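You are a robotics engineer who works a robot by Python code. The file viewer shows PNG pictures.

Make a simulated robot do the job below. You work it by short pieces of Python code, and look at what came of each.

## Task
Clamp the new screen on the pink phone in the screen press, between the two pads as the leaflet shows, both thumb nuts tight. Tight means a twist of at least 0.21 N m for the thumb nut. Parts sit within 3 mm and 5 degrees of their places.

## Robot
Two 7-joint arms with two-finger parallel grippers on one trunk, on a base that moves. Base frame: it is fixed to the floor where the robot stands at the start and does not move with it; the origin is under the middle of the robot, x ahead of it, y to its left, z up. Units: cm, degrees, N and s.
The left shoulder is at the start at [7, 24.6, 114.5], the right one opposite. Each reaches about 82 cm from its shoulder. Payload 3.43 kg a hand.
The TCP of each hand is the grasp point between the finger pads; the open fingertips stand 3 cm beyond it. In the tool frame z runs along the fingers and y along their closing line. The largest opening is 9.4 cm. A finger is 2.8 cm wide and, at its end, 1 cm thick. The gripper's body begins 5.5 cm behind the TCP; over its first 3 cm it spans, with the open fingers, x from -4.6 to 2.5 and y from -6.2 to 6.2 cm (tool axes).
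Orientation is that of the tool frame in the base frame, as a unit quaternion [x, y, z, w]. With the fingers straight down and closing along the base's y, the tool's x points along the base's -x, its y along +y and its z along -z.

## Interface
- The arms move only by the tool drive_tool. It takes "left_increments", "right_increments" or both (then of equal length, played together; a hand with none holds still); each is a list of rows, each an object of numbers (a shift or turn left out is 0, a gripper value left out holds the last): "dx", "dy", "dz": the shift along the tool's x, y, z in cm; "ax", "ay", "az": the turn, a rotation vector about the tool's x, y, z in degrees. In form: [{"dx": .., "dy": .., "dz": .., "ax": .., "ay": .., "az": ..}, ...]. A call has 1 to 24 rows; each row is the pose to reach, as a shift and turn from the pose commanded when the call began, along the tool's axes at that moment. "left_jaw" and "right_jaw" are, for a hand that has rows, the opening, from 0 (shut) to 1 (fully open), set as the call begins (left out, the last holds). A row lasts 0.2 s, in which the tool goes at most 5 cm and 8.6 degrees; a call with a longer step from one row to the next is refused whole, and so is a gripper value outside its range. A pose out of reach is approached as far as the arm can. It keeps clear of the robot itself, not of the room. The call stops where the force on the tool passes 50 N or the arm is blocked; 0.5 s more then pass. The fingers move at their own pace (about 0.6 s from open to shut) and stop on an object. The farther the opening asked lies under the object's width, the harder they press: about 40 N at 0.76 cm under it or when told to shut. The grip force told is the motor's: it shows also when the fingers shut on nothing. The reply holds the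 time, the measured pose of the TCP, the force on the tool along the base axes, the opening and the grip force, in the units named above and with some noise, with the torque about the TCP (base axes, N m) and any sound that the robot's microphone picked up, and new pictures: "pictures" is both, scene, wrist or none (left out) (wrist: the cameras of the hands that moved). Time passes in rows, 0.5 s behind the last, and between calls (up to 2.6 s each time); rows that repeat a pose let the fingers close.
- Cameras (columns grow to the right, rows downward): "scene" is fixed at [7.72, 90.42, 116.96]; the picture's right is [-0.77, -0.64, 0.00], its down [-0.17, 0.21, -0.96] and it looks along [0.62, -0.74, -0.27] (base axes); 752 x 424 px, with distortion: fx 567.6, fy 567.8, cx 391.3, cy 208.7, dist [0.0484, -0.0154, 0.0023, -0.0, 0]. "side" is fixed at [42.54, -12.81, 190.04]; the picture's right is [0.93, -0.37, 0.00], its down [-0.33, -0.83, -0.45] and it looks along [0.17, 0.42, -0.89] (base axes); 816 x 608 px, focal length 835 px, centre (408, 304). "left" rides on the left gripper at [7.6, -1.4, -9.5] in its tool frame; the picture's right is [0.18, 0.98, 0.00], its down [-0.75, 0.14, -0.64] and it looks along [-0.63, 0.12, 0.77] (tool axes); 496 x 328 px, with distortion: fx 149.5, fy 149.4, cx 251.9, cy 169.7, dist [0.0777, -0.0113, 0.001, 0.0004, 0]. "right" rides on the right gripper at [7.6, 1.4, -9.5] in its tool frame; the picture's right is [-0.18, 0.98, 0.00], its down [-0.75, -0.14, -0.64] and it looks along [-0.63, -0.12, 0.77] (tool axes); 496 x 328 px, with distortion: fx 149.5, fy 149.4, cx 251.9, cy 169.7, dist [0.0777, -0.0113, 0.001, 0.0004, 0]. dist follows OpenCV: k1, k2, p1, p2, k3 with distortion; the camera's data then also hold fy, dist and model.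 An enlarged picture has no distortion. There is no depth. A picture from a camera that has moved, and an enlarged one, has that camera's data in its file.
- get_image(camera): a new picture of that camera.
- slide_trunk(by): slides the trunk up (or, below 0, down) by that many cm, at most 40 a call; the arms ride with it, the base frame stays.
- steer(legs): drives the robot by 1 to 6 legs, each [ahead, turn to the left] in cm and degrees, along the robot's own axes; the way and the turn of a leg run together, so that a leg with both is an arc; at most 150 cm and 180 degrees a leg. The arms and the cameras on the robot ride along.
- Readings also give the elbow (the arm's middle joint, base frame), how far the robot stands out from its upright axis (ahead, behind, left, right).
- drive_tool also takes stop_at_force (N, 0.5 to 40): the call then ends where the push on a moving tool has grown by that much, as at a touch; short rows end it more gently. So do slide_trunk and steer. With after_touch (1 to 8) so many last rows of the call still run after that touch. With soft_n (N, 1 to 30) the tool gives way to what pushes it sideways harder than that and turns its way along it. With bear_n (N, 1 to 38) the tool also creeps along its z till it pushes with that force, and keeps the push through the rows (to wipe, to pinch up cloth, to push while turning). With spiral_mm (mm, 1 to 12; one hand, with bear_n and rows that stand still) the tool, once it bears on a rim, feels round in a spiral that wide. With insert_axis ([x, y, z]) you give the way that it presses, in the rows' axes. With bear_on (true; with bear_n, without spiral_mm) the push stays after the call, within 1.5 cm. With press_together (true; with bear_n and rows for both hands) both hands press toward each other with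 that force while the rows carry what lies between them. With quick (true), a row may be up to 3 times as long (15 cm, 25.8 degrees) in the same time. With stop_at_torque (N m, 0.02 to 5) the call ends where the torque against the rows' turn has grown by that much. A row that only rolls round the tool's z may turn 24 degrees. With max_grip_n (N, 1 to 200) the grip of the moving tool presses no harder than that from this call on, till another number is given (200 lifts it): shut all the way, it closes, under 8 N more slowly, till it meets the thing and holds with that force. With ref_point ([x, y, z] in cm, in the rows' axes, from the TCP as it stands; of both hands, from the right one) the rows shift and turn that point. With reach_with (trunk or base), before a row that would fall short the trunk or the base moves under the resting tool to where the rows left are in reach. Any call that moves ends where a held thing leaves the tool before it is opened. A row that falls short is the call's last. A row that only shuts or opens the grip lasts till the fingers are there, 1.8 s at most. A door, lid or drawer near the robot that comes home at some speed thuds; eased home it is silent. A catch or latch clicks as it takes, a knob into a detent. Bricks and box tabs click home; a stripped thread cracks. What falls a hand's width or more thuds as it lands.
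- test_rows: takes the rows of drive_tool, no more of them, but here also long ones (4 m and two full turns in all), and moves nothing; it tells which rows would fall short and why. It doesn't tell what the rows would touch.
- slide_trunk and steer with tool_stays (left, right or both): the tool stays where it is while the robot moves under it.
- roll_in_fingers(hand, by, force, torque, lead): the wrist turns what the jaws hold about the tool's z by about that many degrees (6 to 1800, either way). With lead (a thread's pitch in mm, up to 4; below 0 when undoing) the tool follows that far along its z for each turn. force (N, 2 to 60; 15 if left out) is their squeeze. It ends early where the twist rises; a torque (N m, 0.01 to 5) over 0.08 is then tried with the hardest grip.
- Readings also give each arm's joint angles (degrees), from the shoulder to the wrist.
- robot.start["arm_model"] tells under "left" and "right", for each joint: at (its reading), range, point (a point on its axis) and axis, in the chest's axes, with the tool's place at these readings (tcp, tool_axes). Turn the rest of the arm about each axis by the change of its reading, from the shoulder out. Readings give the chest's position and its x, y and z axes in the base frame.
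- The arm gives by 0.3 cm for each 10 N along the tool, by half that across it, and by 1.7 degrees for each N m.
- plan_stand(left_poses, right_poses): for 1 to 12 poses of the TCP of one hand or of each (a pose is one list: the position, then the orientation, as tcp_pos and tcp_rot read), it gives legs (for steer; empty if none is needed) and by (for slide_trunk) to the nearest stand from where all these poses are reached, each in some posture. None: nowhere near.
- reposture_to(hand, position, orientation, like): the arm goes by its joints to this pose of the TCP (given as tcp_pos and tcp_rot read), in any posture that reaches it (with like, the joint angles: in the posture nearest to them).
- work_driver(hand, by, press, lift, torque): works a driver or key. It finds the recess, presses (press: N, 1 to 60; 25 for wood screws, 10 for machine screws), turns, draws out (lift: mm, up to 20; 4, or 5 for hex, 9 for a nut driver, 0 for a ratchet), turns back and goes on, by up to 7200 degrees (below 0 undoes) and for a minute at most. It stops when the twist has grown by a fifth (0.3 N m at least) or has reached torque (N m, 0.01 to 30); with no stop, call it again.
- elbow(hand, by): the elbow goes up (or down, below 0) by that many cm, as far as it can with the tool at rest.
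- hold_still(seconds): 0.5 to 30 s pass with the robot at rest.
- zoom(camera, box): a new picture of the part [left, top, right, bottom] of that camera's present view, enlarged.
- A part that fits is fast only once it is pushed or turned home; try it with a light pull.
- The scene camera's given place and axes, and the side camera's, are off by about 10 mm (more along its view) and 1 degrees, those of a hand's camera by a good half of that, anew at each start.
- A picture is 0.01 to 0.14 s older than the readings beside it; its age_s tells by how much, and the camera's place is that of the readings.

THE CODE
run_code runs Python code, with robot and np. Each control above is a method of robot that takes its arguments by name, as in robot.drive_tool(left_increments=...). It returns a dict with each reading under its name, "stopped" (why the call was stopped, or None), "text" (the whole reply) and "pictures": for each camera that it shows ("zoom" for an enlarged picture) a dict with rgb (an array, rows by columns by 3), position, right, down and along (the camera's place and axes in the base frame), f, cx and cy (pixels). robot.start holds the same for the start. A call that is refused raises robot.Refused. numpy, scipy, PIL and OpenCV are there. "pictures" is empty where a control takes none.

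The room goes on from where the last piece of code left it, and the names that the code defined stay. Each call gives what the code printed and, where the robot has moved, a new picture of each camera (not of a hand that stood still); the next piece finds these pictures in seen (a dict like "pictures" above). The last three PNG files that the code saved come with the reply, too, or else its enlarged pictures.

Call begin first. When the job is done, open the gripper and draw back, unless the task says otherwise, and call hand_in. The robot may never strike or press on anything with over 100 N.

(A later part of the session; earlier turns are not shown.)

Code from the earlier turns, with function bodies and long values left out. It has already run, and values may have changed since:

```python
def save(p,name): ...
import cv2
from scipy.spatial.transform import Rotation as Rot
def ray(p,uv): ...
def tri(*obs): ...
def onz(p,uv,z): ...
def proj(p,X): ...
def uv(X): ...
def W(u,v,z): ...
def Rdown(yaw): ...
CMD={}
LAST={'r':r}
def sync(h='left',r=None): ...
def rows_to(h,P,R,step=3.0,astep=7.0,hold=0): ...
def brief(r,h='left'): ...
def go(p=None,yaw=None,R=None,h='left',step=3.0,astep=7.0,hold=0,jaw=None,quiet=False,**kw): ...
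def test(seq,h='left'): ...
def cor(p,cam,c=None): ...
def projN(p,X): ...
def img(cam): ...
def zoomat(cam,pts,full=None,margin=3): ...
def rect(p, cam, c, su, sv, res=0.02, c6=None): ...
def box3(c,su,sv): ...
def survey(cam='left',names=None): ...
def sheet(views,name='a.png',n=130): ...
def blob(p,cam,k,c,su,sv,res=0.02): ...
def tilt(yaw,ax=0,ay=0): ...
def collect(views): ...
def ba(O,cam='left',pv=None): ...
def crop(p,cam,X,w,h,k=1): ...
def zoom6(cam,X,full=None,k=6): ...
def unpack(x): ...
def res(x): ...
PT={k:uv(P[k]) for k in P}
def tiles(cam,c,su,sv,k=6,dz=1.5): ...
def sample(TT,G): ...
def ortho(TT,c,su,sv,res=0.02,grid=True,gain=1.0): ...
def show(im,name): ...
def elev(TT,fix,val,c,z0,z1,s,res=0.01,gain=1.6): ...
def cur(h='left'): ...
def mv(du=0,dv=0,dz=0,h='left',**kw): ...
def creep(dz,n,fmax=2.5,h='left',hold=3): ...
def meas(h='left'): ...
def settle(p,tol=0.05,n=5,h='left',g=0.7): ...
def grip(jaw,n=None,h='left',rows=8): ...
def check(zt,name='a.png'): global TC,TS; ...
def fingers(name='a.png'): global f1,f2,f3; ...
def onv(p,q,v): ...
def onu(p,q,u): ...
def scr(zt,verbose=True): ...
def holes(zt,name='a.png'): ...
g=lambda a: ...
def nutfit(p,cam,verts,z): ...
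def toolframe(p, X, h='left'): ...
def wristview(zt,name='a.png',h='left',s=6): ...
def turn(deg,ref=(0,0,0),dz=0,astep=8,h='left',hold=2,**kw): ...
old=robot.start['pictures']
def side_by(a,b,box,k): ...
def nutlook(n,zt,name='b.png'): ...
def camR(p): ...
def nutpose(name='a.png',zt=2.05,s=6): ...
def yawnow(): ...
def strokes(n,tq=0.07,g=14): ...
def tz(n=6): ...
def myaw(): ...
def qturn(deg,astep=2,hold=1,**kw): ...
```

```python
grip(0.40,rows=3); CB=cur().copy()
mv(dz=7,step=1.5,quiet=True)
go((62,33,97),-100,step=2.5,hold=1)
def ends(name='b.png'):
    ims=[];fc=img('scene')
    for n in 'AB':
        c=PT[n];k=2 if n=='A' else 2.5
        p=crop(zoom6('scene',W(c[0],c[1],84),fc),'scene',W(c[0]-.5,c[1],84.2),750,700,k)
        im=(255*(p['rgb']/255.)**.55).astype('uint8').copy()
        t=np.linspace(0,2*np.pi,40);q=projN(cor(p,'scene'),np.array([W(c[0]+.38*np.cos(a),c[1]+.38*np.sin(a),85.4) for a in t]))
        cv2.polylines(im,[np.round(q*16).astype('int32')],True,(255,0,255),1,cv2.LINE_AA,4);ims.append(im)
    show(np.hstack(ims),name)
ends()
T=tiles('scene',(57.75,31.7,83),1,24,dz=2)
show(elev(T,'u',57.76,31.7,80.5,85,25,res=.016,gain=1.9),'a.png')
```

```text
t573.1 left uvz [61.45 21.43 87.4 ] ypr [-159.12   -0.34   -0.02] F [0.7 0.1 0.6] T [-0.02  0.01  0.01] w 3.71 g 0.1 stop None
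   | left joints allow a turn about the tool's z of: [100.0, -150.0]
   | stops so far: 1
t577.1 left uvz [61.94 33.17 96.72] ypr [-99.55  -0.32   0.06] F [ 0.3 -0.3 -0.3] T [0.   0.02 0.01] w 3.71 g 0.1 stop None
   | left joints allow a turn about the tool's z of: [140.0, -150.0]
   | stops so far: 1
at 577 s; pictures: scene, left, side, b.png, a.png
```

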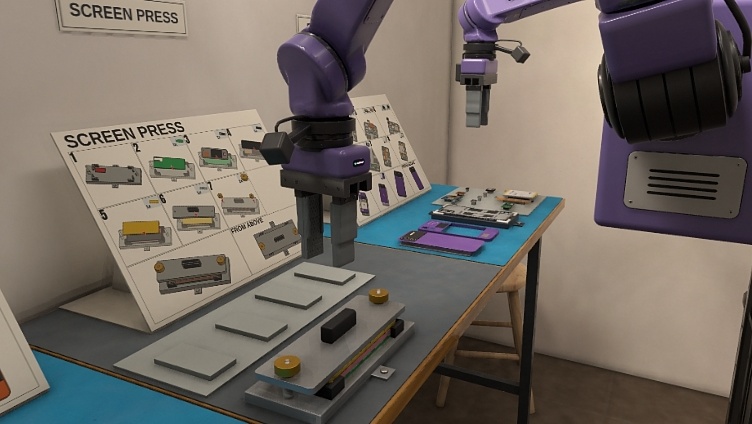

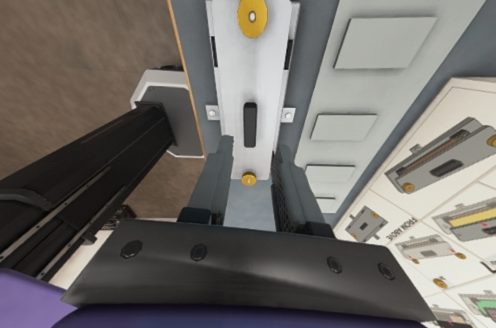

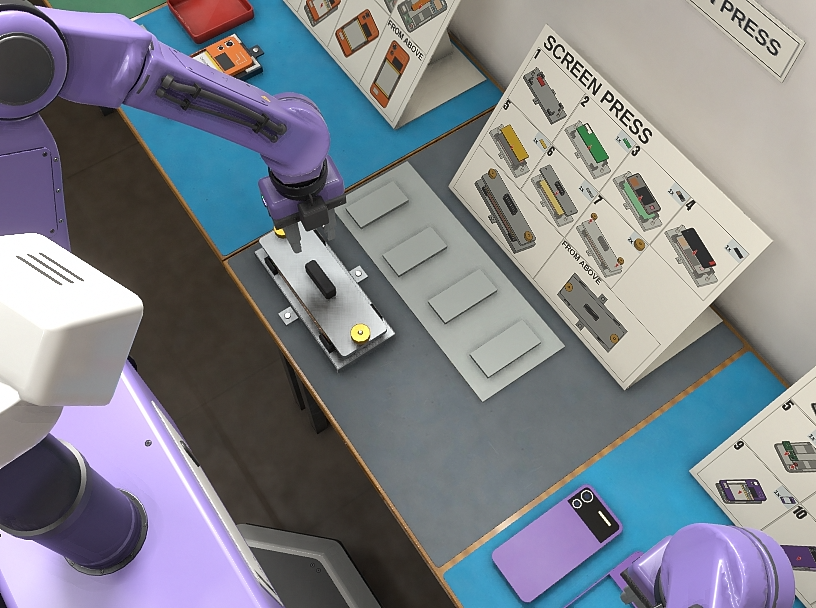

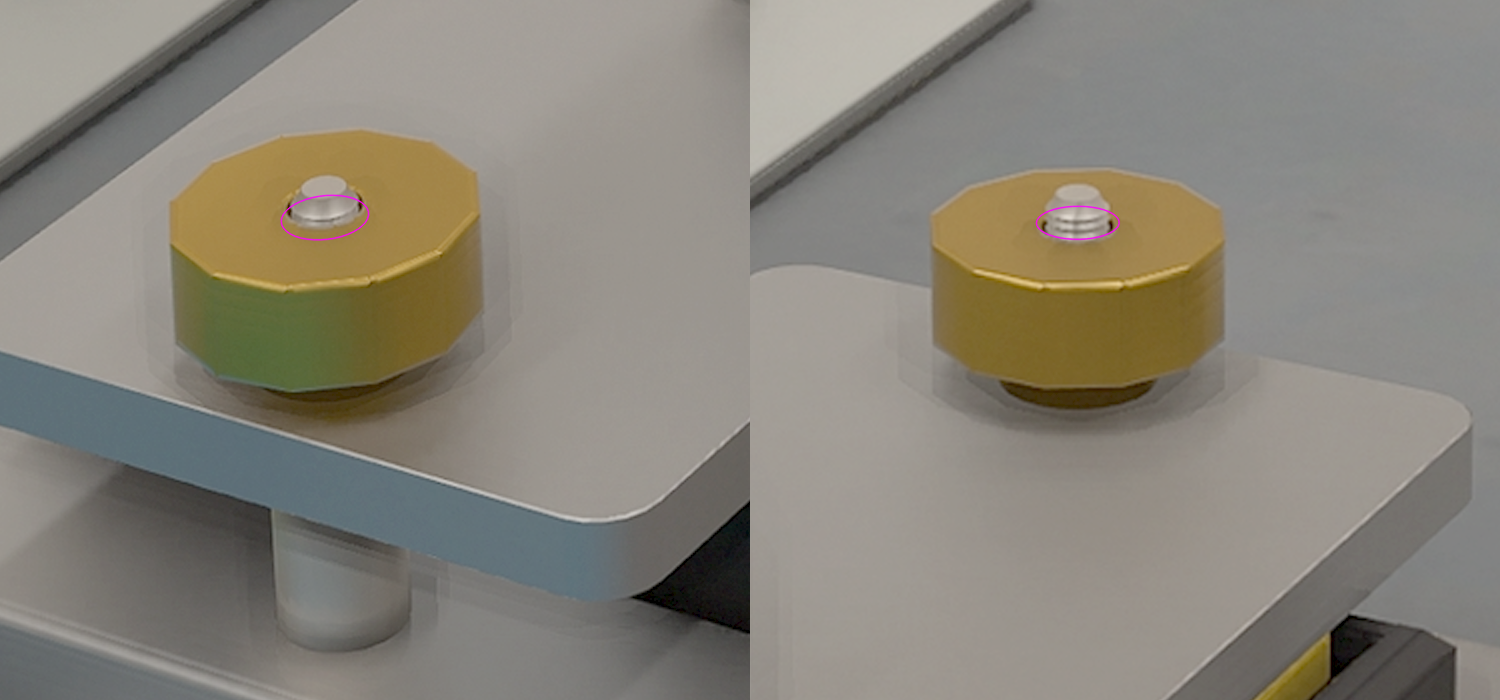

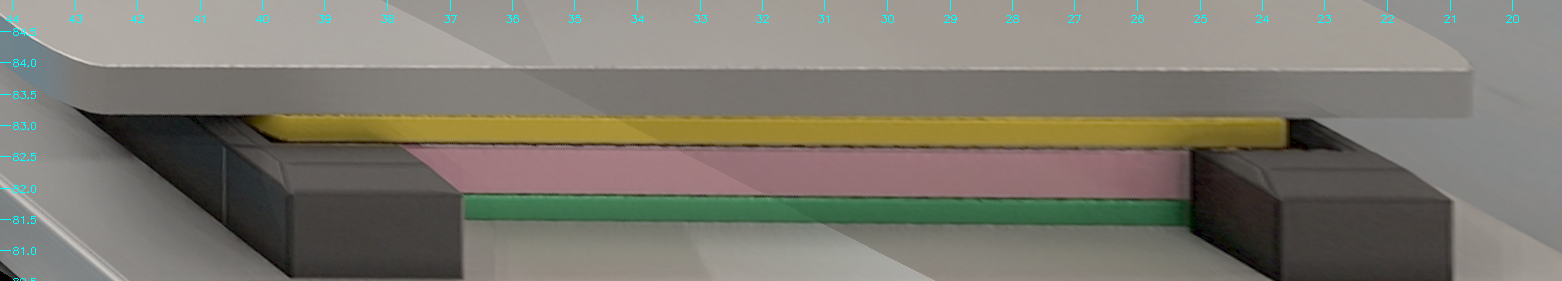

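```python
def center(n=3):
    for i in range(n):
        x,y,ap,ph=nutpose()
        dd=(1.35/ap-1)*10.55           # extra depth of the nut's top
        x0=x+0.14-dd*0.68; y0=y-0.08+dd*0.12
        print('  offset',round(x0,3),round(y0,3),'depth',round(dd,2),'angle',round(ph,1))
        if abs(x0)<.07 and abs(y0)<.06 and abs(ph)<1.5 and abs(dd)<.2: break
        P0,R0=CMD['left'];P=P0+R0.apply([x0*.8,y0*.8,np.clip(dd*.7,-.15,.15)])
        go(tuple(uv(P)),R=R0*Rot.from_euler('z',ph,degrees=True),hold=2,quiet=True)
go((61.55,42.0,95),-60,step=2.5,quiet=True)
go((61.55,42.0,90),step=1.5,quiet=True)
go((61.55,42.0,87.7),step=.5,hold=3,stop_at_force=5)
center();print(cur(),meas())
```

```text
t582.1 left uvz [61.33 42.1  87.69] ypr [-59.51  -0.09   0.07] F [ 0.4 -1.2  0.3] T [ 0.01  0.01 -0.01] w 3.71 g 0.0 stop None
   | left joints allow a turn about the tool's z of: [160.0, -290.0]
   | stops so far: 1
nut x,y,apothem,flat angle [-0.132, 0.148, 1.325, -6.994] rms 0.33
  offset -0.125 0.092 depth 0.2 angle -7.0
nut x,y,apothem,flat angle [-0.101, 0.029, 1.341, -0.079] rms 0.25
  offset -0.009 -0.043 depth 0.07 angle -0.1
[61.66 41.95 87.56] [61.46 42.07 87.62]
at 583 s; pictures: scene, left, side, a.png
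```

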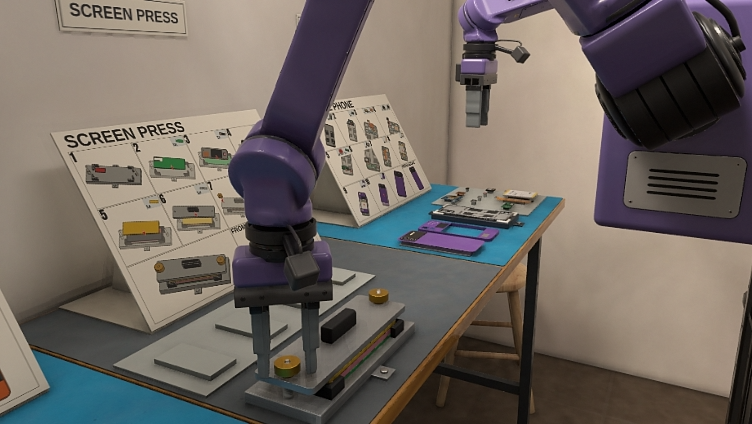

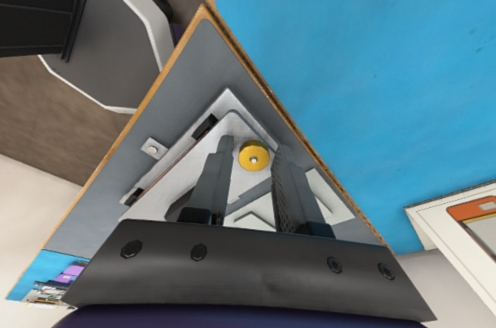

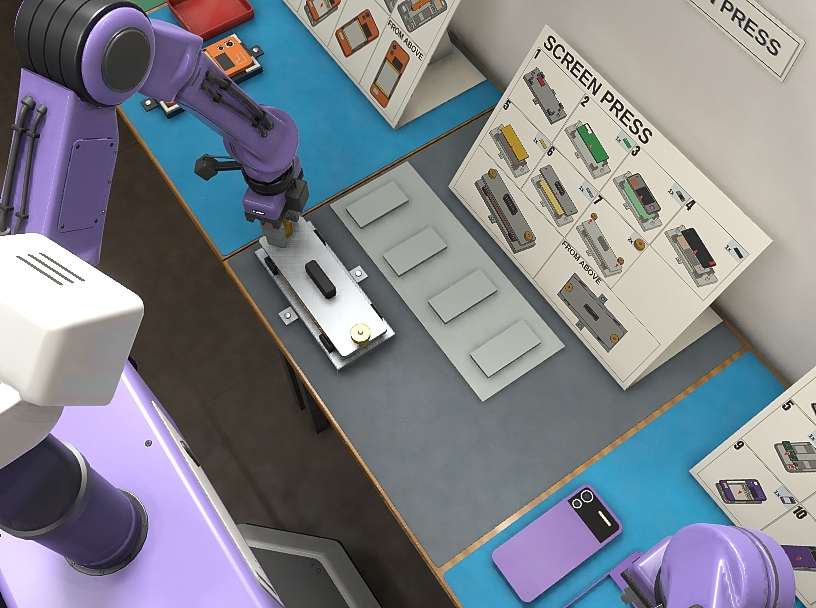

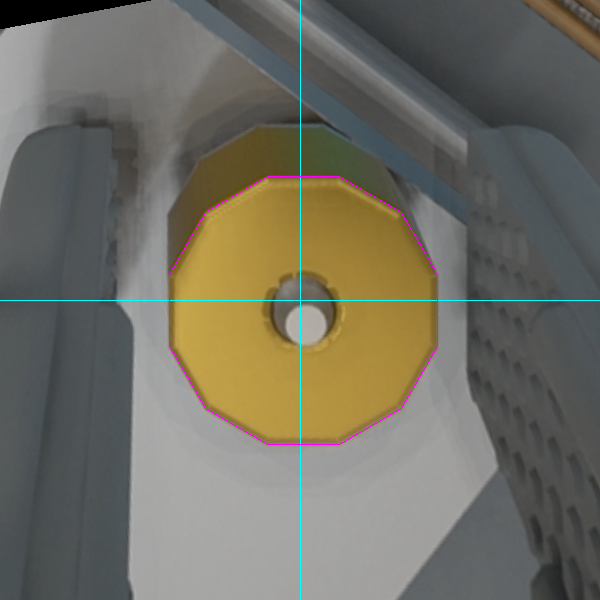

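```python
def back(deg):
    go(jaw=0.39,hold=3,quiet=True);qturn(-deg,astep=15,hold=1)
def steps(total,st,lim,g=20,nread=3):
    go(jaw=0,hold=6,max_grip_n=g,quiet=True);done=0
    while done<total:
        r=qturn(st,astep=5,hold=0);done+=st;T,sd,F=tz(nread)
        print(done,'yaw',round(myaw(),1),'Tz',round(T[2],3),'F',F,'w',LAST['r']['left_gripper_width'],'g',LAST['r']['left_finger_force'])
        if T[2]>lim or r['stopped']: return done,T[2]
    return done,T[2]
for k in range(3):
    d,T=steps(120,30 if k<2 else 15,0.075,nread=2 if k<2 else 3)
    if T>0.075: break
    back(d);mv(dz=-0.033,quiet=True);center(2)
```

```text
30 yaw -82.4 Tz 0.02 F [2.85 2.15 0.45] w 2.61 g 19.0
60 yaw -112.4 Tz 0.02 F [2.2  1.75 0.15] w 2.6 g 18.6
90 yaw -142.5 Tz 0.03 F [2.   2.5  0.85] w 2.6 g 18.1
120 yaw -172.7 Tz 0.04 F [1.8  2.2  0.75] w 2.6 g 17.9
nut x,y,apothem,flat angle [-0.042, 0.051, 1.339, 2.426] rms 0.3
  offset 0.038 -0.019 depth 0.09 angle 2.4
nut x,y,apothem,flat angle [-0.134, 0.044, 1.352, 0.441] rms 0.34
  offset 0.018 -0.038 depth -0.02 angle 0.4
30 yaw -85.0 Tz 0.01 F [-0.25 -0.15  0.05] w 2.69 g 18.0
60 yaw -115.0 Tz 0.04 F [1.8  1.75 1.2 ] w 2.69 g 17.8
90 yaw -144.9 Tz 0.015 F [ 0.5 -0.7  0.6] w 2.69 g 18.3
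120 yaw -174.9 Tz 0.015 F [-1.1  -0.75  0.  ] w 2.69 g 17.7
nut x,y,apothem,flat angle [-0.183, 0.073, 1.348, -0.332] rms 0.3
  offset -0.052 -0.006 depth 0.01 angle -0.3
15 yaw -70.0 Tz 0.03 F [1.4  1.97 0.87] w 2.53 g 18.6
30 yaw -84.7 Tz 0.007 F [0.6  4.57 1.03] w 2.53 g 18.5
45 yaw -99.8 Tz 0.03 F [2.7  1.47 0.97] w 2.53 g 17.8
60 yaw -114.6 Tz 0.023 F [1.87 1.63 0.1 ] w 2.53 g 18.6
75 yaw -129.7 Tz 0.047 F [2.7  1.43 0.53] w 2.53 g 17.7
90 yaw -144.8 Tz -0.01 F [2.37 1.4  0.6 ] w 2.53 g 17.9
105 yaw -159.6 Tz 0.047 F [2.27 1.67 0.5 ] w 2.53 g 18.0
120 yaw -174.7 Tz 0.023 F [1.9  1.43 0.33] w 2.53 g 17.7
nut x,y,apothem,flat angle [-0.191, 0.059, 1.344, -7.228] rms 0.33
  offset -0.082 -0.016 depth 0.05 angle -7.2
nut x,y,apothem,flat angle [-0.064, 0.066, 1.344, -0.373] rms 0.31
  offset 0.047 -0.009 depth 0.04 angle -0.4
at 646 s; pictures: scene, left, side, a.png
```

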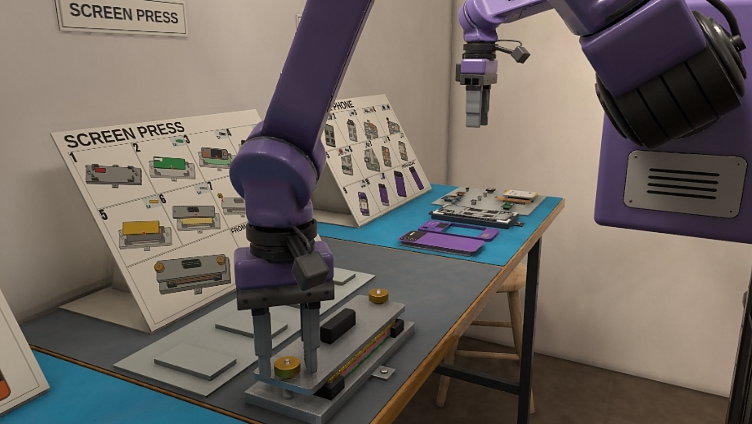

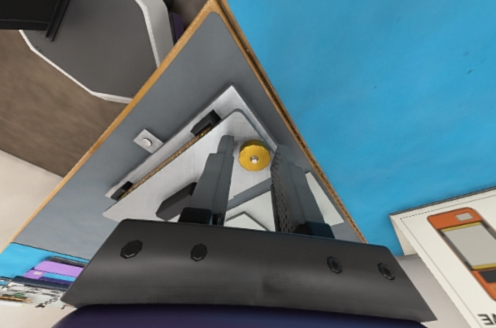

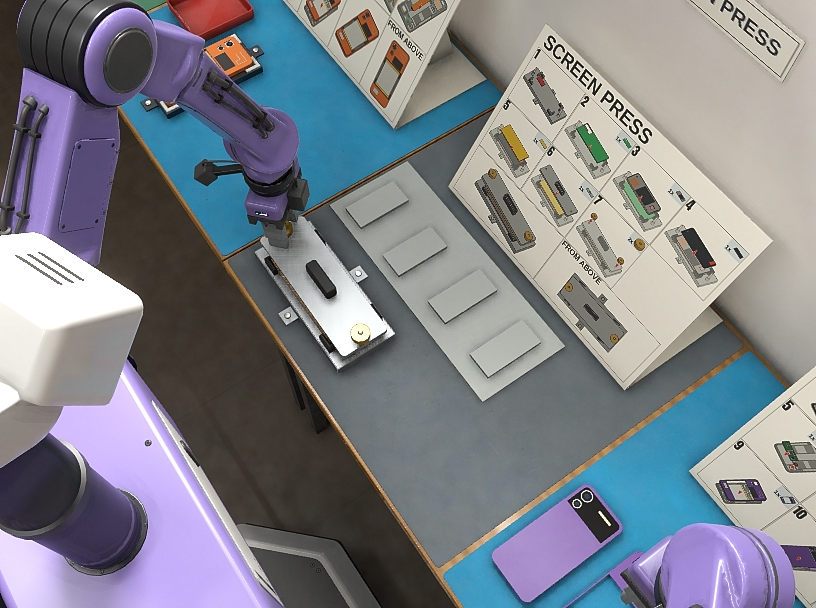

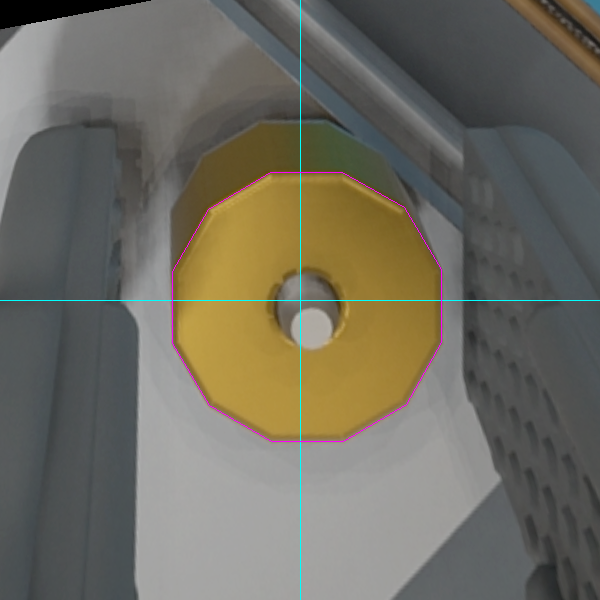

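```python
d,T=steps(120,10,0.08,nread=3)
ends()
```

```text
10 yaw -57.6 Tz 0.037 F [1.8  2.27 0.87] w 2.61 g 17.6
20 yaw -67.6 Tz 0.047 F [2.63 2.   0.8 ] w 2.61 g 17.6
30 yaw -77.4 Tz 0.037 F [1.6  2.57 1.03] w 2.61 g 17.3
40 yaw -87.8 Tz 0.02 F [2.7  2.27 1.13] w 2.61 g 17.2
50 yaw -97.7 Tz 0.04 F [1.63 2.23 1.1 ] w 2.61 g 17.0
60 yaw -107.5 Tz 0.043 F [-0.57 -0.03  0.43] w 2.61 g 17.7
70 yaw -117.3 Tz 0.027 F [-0.67 -0.1   0.03] w 2.61 g 17.7
80 yaw -127.6 Tz 0.057 F [-0.6   0.5   2.77] w 2.61 g 17.0
90 yaw -137.8 Tz 0.037 F [-0.63  0.1   0.3 ] w 2.61 g 16.9
100 yaw -147.5 Tz 0.037 F [-0.3  -0.03  0.33] w 2.61 g 17.1
110 yaw -157.7 Tz 0.063 F [-0.27 -0.1   0.87] w 2.61 g 17.7
120 yaw -167.5 Tz 0.06 F [-0.57  0.13  0.83] w 2.61 g 17.0
at 677 s; pictures: scene, left, side, b.png
```

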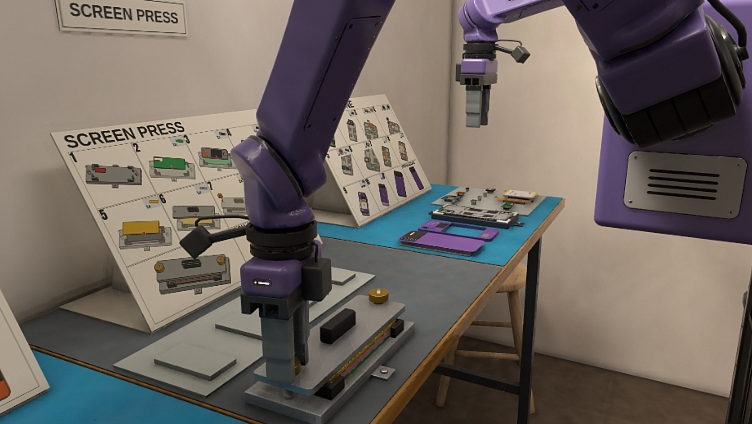

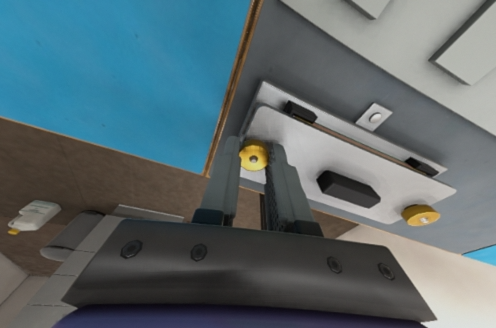

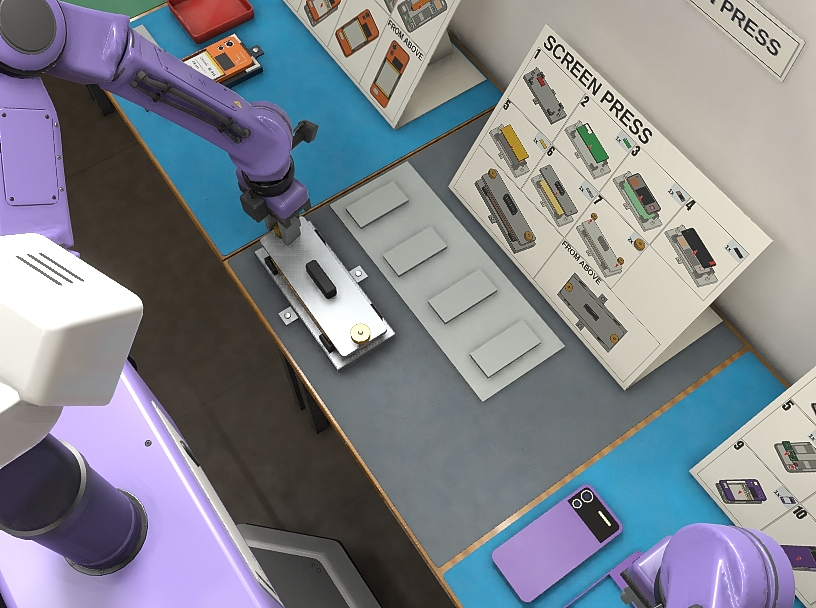

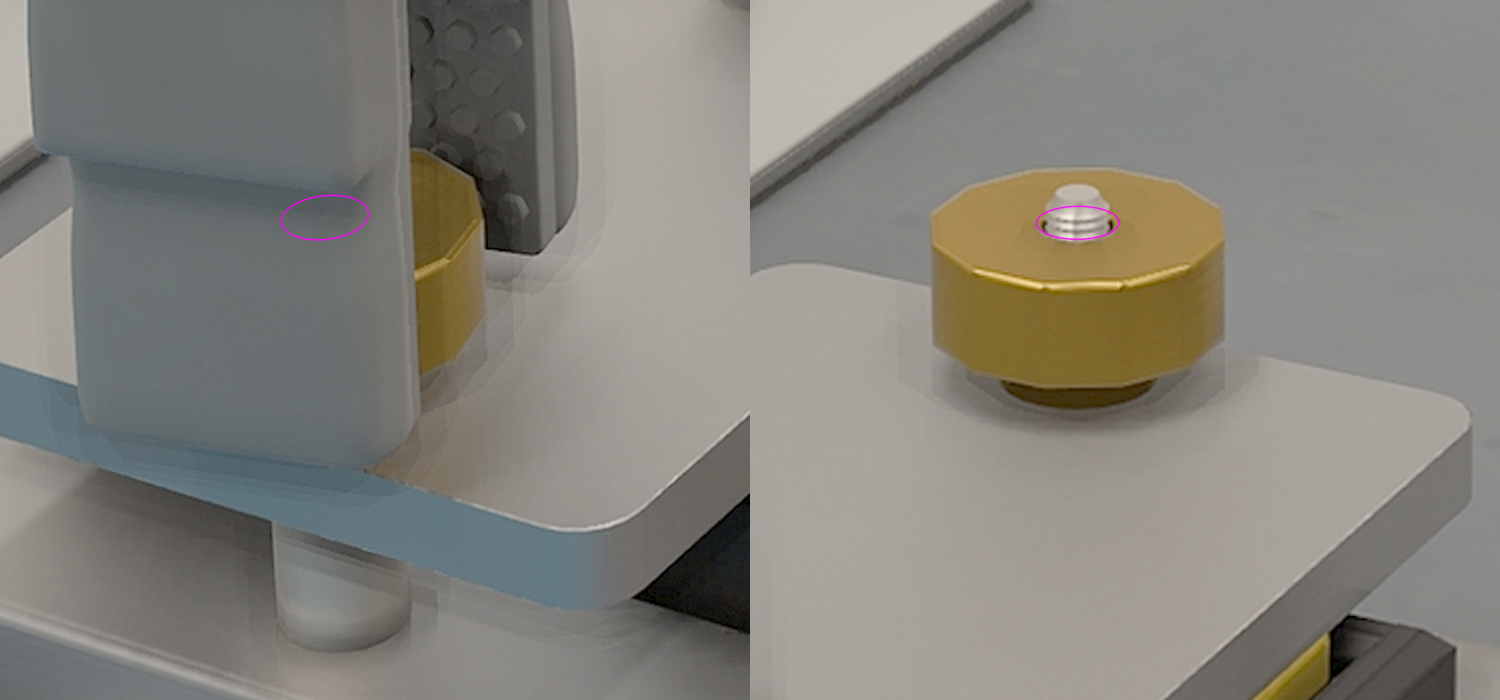

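```python
back(90);center(2)
d,T=steps(90,6,0.13,g=45,nread=4)
```

```text
nut x,y,apothem,flat angle [-0.138, 0.082, 1.35, 0.624] rms 0.27
  offset 0.004 0.002 depth -0.0 angle 0.6
6 yaw -83.7 Tz 0.052 F [2.08 2.12 1.15] w 2.58 g 39.9
12 yaw -89.4 Tz 0.07 F [2.62 2.38 0.53] w 2.58 g 39.6
18 yaw -95.5 Tz 0.052 F [-0.15  0.2   0.35] w 2.58 g 40.2
24 yaw -101.6 Tz 0.073 F [1.88 1.6  0.15] w 2.57 g 39.7
30 yaw -107.7 Tz 0.07 F [2.1  1.43 0.4 ] w 2.57 g 40.5
36 yaw -113.8 Tz 0.06 F [1.77 2.15 0.45] w 2.57 g 39.7
42 yaw -119.5 Tz 0.08 F [2.6  1.6  0.93] w 2.56 g 40.4
48 yaw -125.5 Tz 0.075 F [-0.53  0.4   0.25] w 2.56 g 40.2
54 yaw -131.5 Tz 0.06 F [-0.75 -1.12  0.  ] w 2.56 g 40.2
60 yaw -137.4 Tz 0.078 F [-0.95 -0.72  0.02] w 2.56 g 40.5
66 yaw -143.6 Tz 0.09 F [-0.45 -0.9  -0.2 ] w 2.54 g 40.1
72 yaw -149.4 Tz 0.108 F [-0.3  -0.9  -0.27] w 2.54 g 39.8
78 yaw -155.4 Tz 0.09 F [-1.25 -0.95  0.35] w 2.54 g 40.4
84 yaw -161.4 Tz 0.085 F [-0.65 -0.9   0.45] w 2.53 g 40.1
90 yaw -167.7 Tz 0.095 F [2.38 1.45 0.3 ] w 2.53 g 40.2
at 726 s; pictures: scene, side, a.png
```

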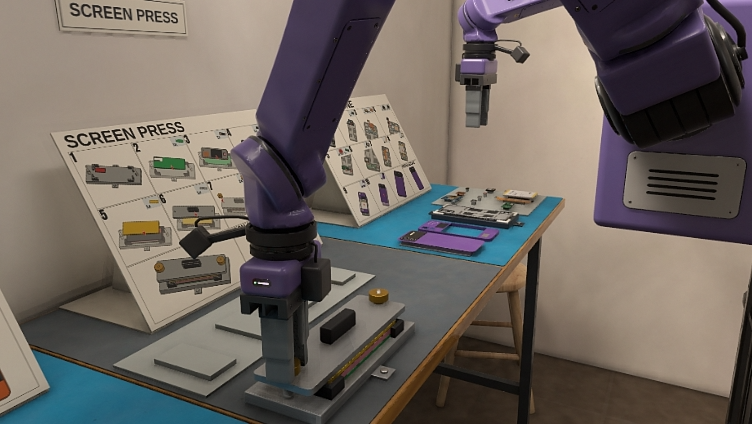

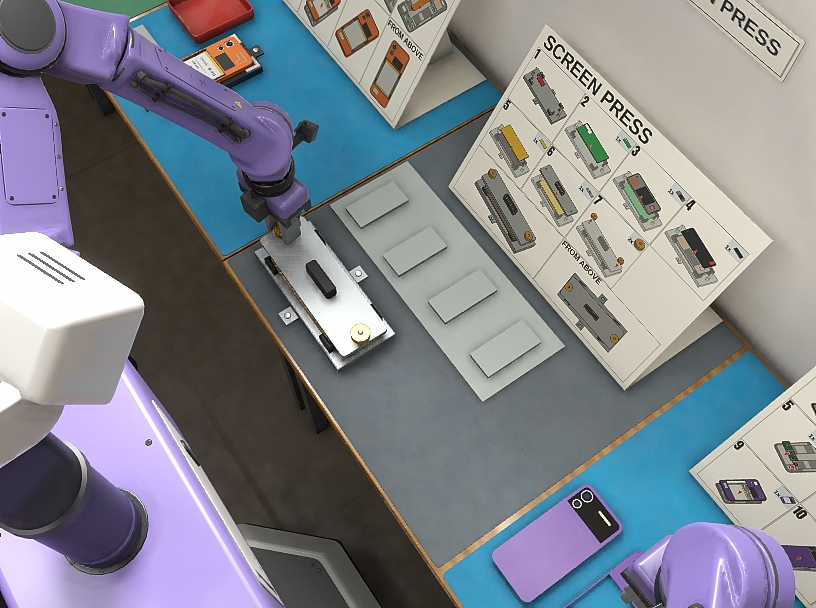

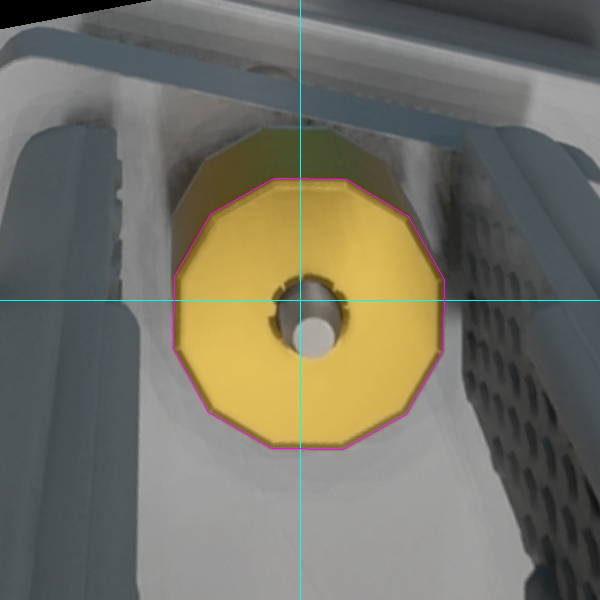

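```python
POS={'A':cur().copy()}
def leave(n):
    go(jaw=0.40,hold=3,quiet=True);POS[n]=cur().copy();mv(dz=6.5,step=1.5,quiet=True)
def arrive(n,yaw):
    p=POS[n];go((p[0],p[1],94),yaw,step=2.5,quiet=True);go((p[0],p[1],p[2]+2.3),step=1.5,quiet=True);go(tuple(p),step=.5,hold=3,quiet=True,stop_at_force=6);center()
leave('A');POS['B']=POS['A']+[-0.12,-20.69,0.0]
arrive('B',-100)
d,T=steps(120,10,0.17,g=45,nread=4)
```

```text
nut x,y,apothem,flat angle [-0.131, -0.117, 1.349, -8.936] rms 0.38
  offset 0.004 -0.196 depth 0.01 angle -8.9
nut x,y,apothem,flat angle [-0.232, 0.074, 1.355, -0.47] rms 0.3
  offset -0.066 -0.011 depth -0.04 angle -0.5
10 yaw -100.5 Tz 0.05 F [2.33 2.45 1.1 ] w 2.51 g 39.6
20 yaw -110.3 Tz 0.088 F [2.05 2.23 1.07] w 2.51 g 39.8
30 yaw -120.6 Tz 0.078 F [2.33 1.33 0.2 ] w 2.51 g 40.1
40 yaw -130.5 Tz 0.09 F [3.1  0.12 0.25] w 2.51 g 39.9
50 yaw -140.5 Tz 0.105 F [ 3.88 -0.08  0.33] w 2.51 g 40.2
60 yaw -150.5 Tz 0.108 F [3.33 0.05 0.3 ] w 2.5 g 40.3
70 yaw -160.7 Tz 0.103 F [ 3.78  0.3  -0.28] w 2.5 g 39.7
80 yaw -170.7 Tz 0.118 F [ 3.55  0.2  -0.28] w 2.5 g 40.3
90 yaw 179.5 Tz 0.095 F [ 3.67 -0.4   0.5 ] w 2.5 g 40.1
100 yaw 169.3 Tz 0.105 F [ 3.65  0.08 -0.2 ] w 2.5 g 39.8
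110 yaw 159.3 Tz 0.115 F [ 3.67 -0.9   0.08] w 2.5 g 40.1
120 yaw 149.4 Tz 0.115 F [ 2.88 -3.98  0.  ] w 2.5 g 39.9
at 773 s; pictures: scene, left, side, a.png
```

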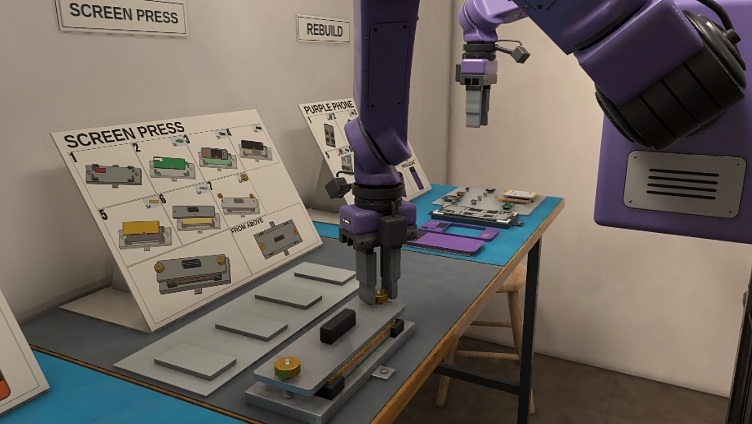

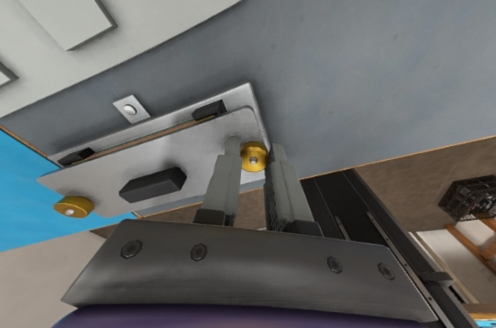

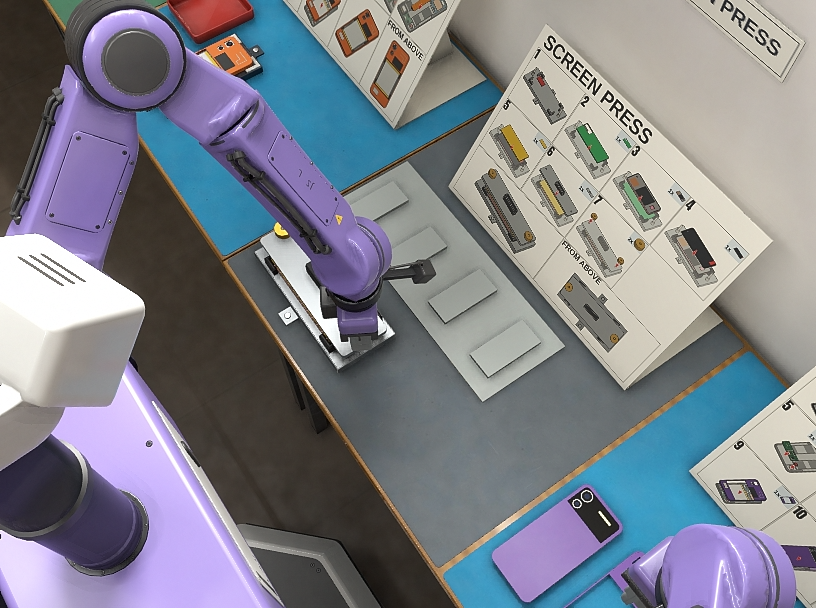

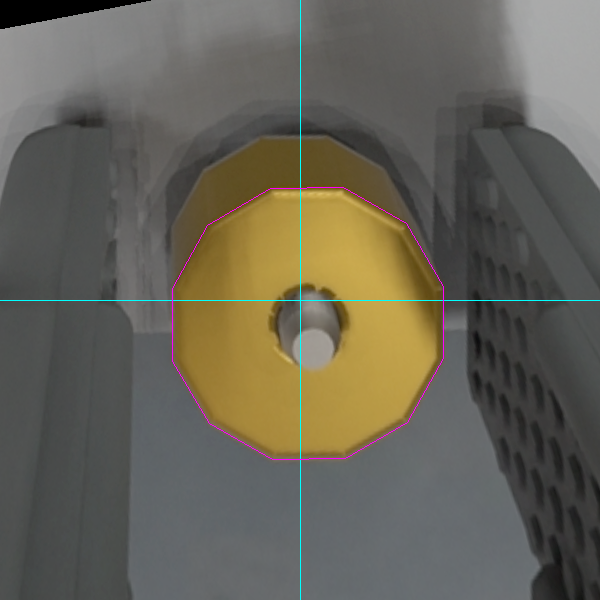

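```python
leave('B');POS['A'][2]-=0.03
arrive('A',-70)
d,T=steps(120,15,0.27,g=45,nread=4)
leave('A');POS['B'][2]-=0.03
arrive('B',-100)
d,T=steps(120,15,0.27,g=45,nread=4)
leave('B');go((62,33,97),-100,step=2.5,hold=1,quiet=True)
ends()
T=tiles('scene',(57.75,31.7,83),1,24,dz=2)
show(elev(T,'u',57.76,31.7,80.5,85,25,res=.016,gain=1.9),'a.png')
```

```text
nut x,y,apothem,flat angle [-0.08, 0.007, 1.346, 12.308] rms 0.3
  offset 0.042 -0.07 depth 0.03 angle 12.3
nut x,y,apothem,flat angle [-0.13, 0.086, 1.35, 0.378] rms 0.33
  offset 0.012 0.006 depth -0.0 angle 0.4
15 yaw -96.9 Tz 0.09 F [2.53 2.2  1.02] w 2.58 g 39.9
30 yaw -111.7 Tz 0.103 F [ 3.83 -0.17  0.17] w 2.58 g 40.3
45 yaw -126.5 Tz 0.125 F [3.8  0.28 2.62] w 2.58 g 39.8
60 yaw -141.2 Tz 0.448 F [ 0.57 -0.5   0.35] w 2.66 g 40.5
nut x,y,apothem,flat angle [-0.172, 0.052, 1.36, 13.559] rms 0.34
  offset 0.02 -0.037 depth -0.08 angle 13.6
nut x,y,apothem,flat angle [-0.144, 0.084, 1.345, 0.323] rms 0.39
  offset -0.031 0.008 depth 0.04 angle 0.3
15 yaw -127.9 Tz 0.132 F [ 3.88 -0.33 -0.07] w 2.48 g 40.6
30 yaw -143.0 Tz 0.135 F [ 3.12 -0.47  0.15] w 2.48 g 40.1
45 yaw -157.8 Tz 0.16 F [4.12 0.   0.4 ] w 2.48 g 39.9
60 yaw -172.5 Tz 0.168 F [ 3.45 -0.4   0.8 ] w 2.51 g 39.8
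75 yaw 173.0 Tz 0.57 F [ 1.57 -1.77  3.25] w 2.6 g 39.8
at 832 s; pictures: scene, left, side, b.png, a.png
```

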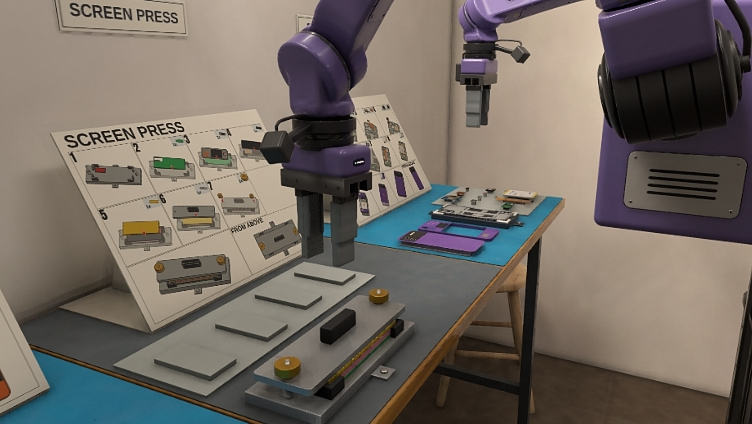

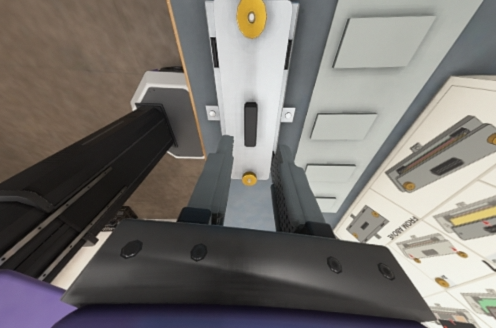

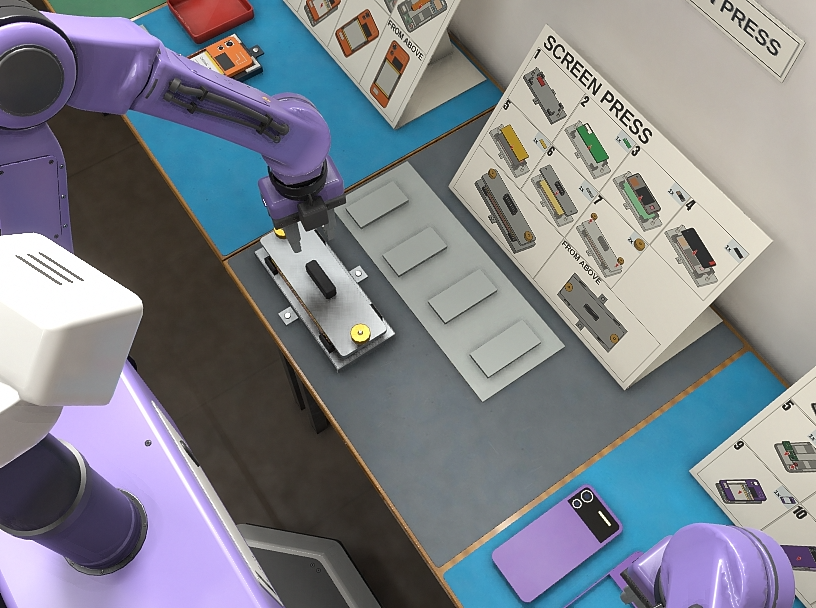

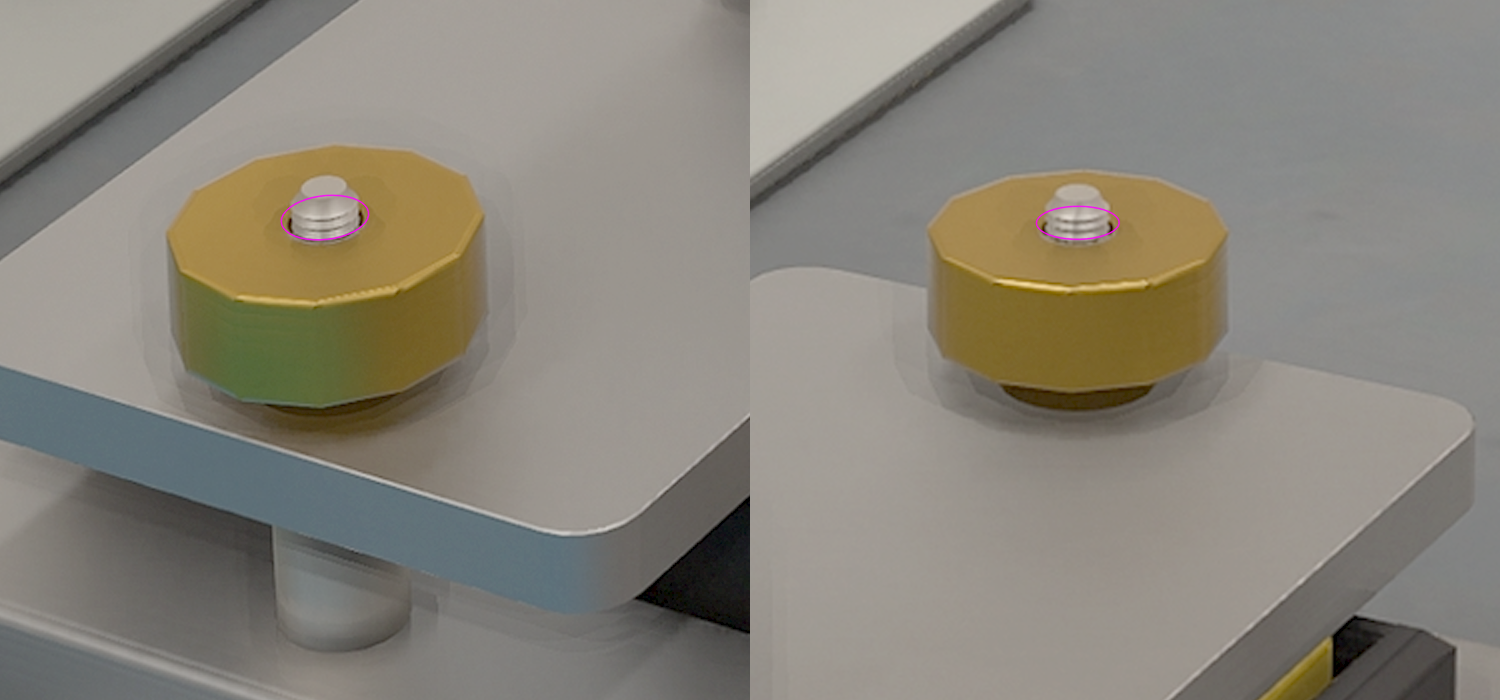

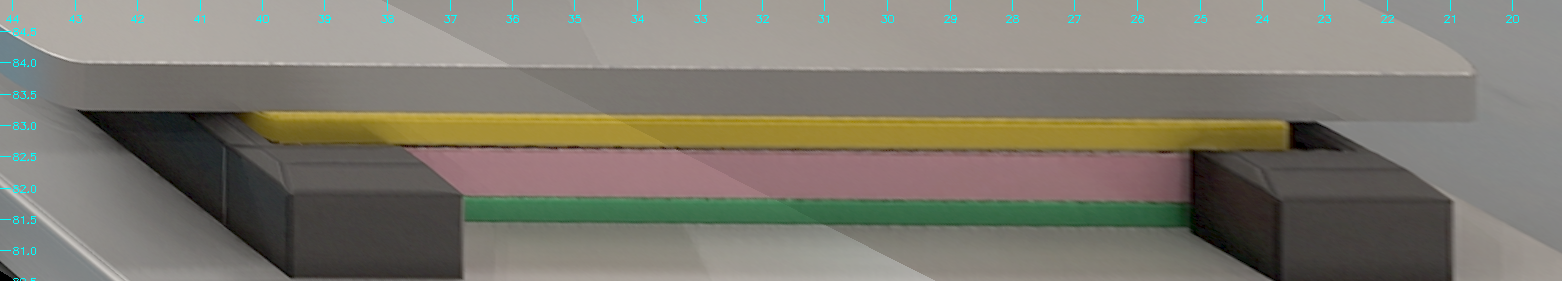

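```python
def proof(n,yaw):
    arrive(n,yaw);a0=nutpose(None)[3];c0=yawnow()
    r=go(jaw=0,hold=6,max_grip_n=45,quiet=True);T,sd,F=tz(4);print('gripped Tz',round(T[2],3))
    done=0
    while done<12:
        qturn(0.6,hold=0);done+=0.6;T,sd,F=tz(4);print(n,round(done,1),'Tz',round(T[2],3),'w',LAST['r']['left_gripper_width'])
        if T[2]>0.25: break
    T,sd,F=tz(8);print(n,'held Tz',round(T[2],3))
    go(jaw=0.40,hold=3,quiet=True);a1=nutpose(None)[3];print(n,'nut turned by',round(a1+done-a0,2))
    leave(n)
proof('A',-100)
proof('B',-110)
```

```text
nut x,y,apothem,flat angle [-0.054, 0.111, 1.355, 2.862] rms 0.32
  offset 0.114 0.026 depth -0.04 angle 2.9
nut x,y,apothem,flat angle [-0.163, 0.169, 1.357, 0.349] rms 0.31
  offset 0.013 0.083 depth -0.05 angle 0.3
nut x,y,apothem,flat angle [-0.162, 0.048, 1.344, -0.339] rms 0.37
  offset -0.054 -0.026 depth 0.05 angle -0.3
nut x,y,apothem,flat angle [-0.163, 0.048, 1.344, -0.36] rms 0.37
gripped Tz 0.022
A 0.6 Tz 0.232 w 2.69
A 1.2 Tz 0.338 w 2.69
A held Tz 0.29
nut x,y,apothem,flat angle [-0.169, -0.01, 1.346, -1.418] rms 0.3
A nut turned by 0.14
nut x,y,apothem,flat angle [-0.221, 0.136, 1.356, 0.904] rms 0.38
  offset -0.048 0.05 depth -0.05 angle 0.9
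nut x,y,apothem,flat angle [-0.221, 0.136, 1.356, 0.884] rms 0.36
gripped Tz 0.025
B 0.6 Tz 0.215 w 2.7
B 1.2 Tz 0.335 w 2.7
B held Tz 0.3
nut x,y,apothem,flat angle [-0.236, 0.148, 1.354, -0.373] rms 0.45
B nut turned by -0.06
at 876 s; pictures: scene, left, side, a.png
```

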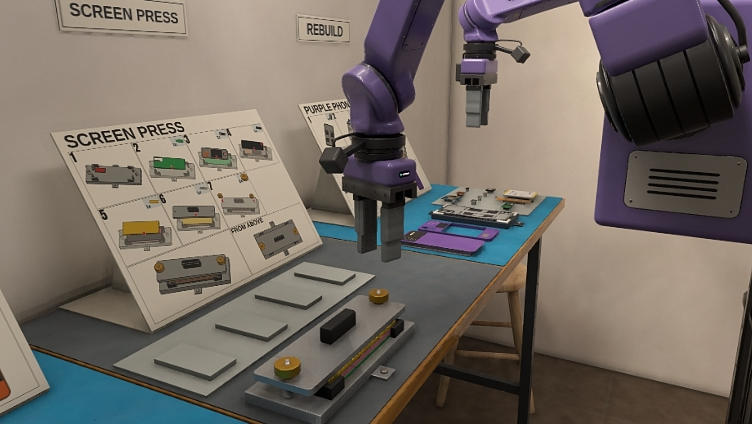

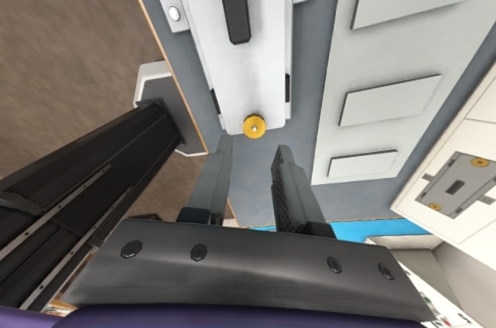

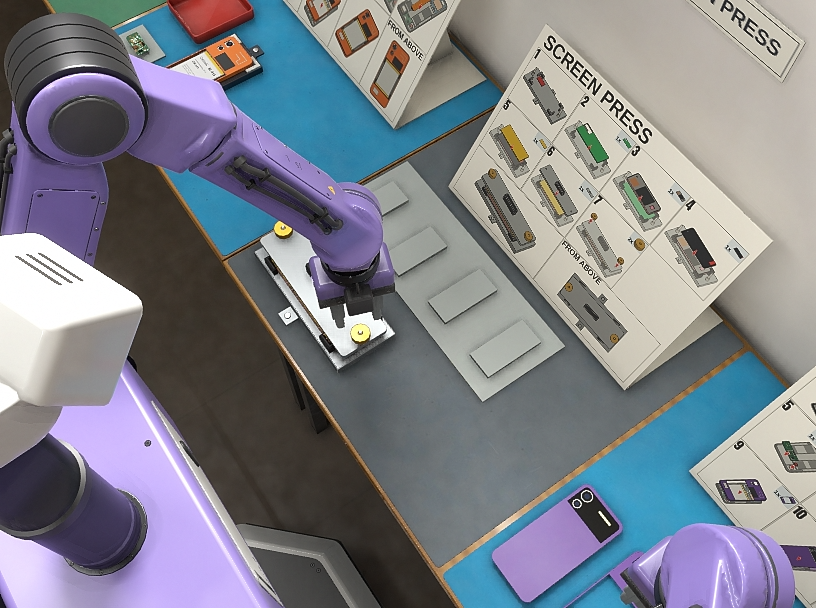

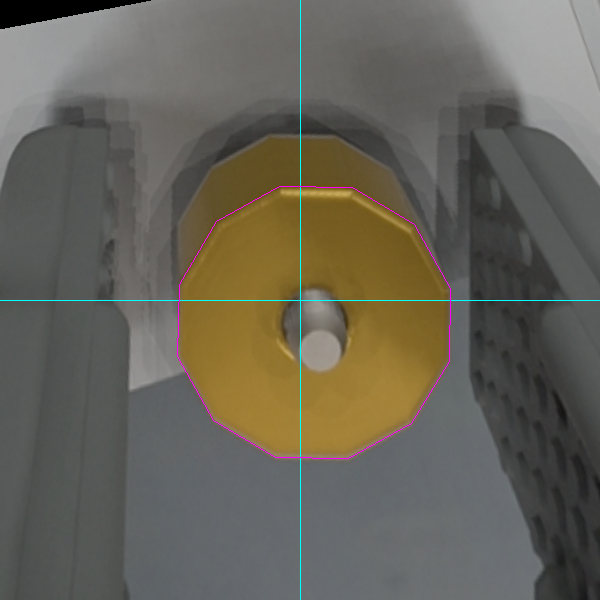

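```python
go((61,25,102),-100,step=2,quiet=True)
go((54,54,108),-60,step=2.5,jaw=1.0,hold=1)
go((60,-32,112),0,h='right',step=2.5,jaw=1.0,hold=1)
TF=tiles('side',(61.5,31.7,83.8),11,26)
im=ortho(TF,(61.5,31.7,83.85),12,27,.02)
for a,b in [((-3.78,-11.5),(3.78,-11.5)),((3.78,-11.5),(3.78,11.5)),((3.78,11.5),(-3.78,11.5)),((-3.78,11.5),(-3.78,-11.5))]:
    f=lambda q:(int((45.2-(31.665+q[1]-q[0]*.0058))/.02),int((67.5-(61.51+q[0]+q[1]*.0058))/.02))
    cv2.line(im,f(a),f(b),(255,0,255),1)
show(im,'a.png')
p1=robot.zoom(camera='scene',box=[235,280,425,424])['pictures']['zoom'];save(p1,'b.png')
show(side_by(old['side'],img('side'),(0,0,816,608),1),'c.png')
```

```text
t880.8 left uvz [ 53.94  53.95 107.96] ypr [-59.61   0.02  -0.16] F [0.4 0.5 1.3] T [-0.01 -0.02  0.  ] w 9.41 g 0.2 stop None
   | left joints allow a turn about the tool's z of: [190.0, -220.0]
   | stops so far: 1
t882.2 right uvz [ 59.99 -32.05 111.95] ypr [ 0.24 -0.2   0.25] F [ 0.1  0.1 -0.2] T [-0.03  0.03  0.02] w 9.43 g 0.1 stop None
   | right joints allow a turn about the tool's z of: [80.0, -270.0]
   | stops so far: 1
at 882 s; pictures: scene, right, left, side, a.png, b.png, c.png
```

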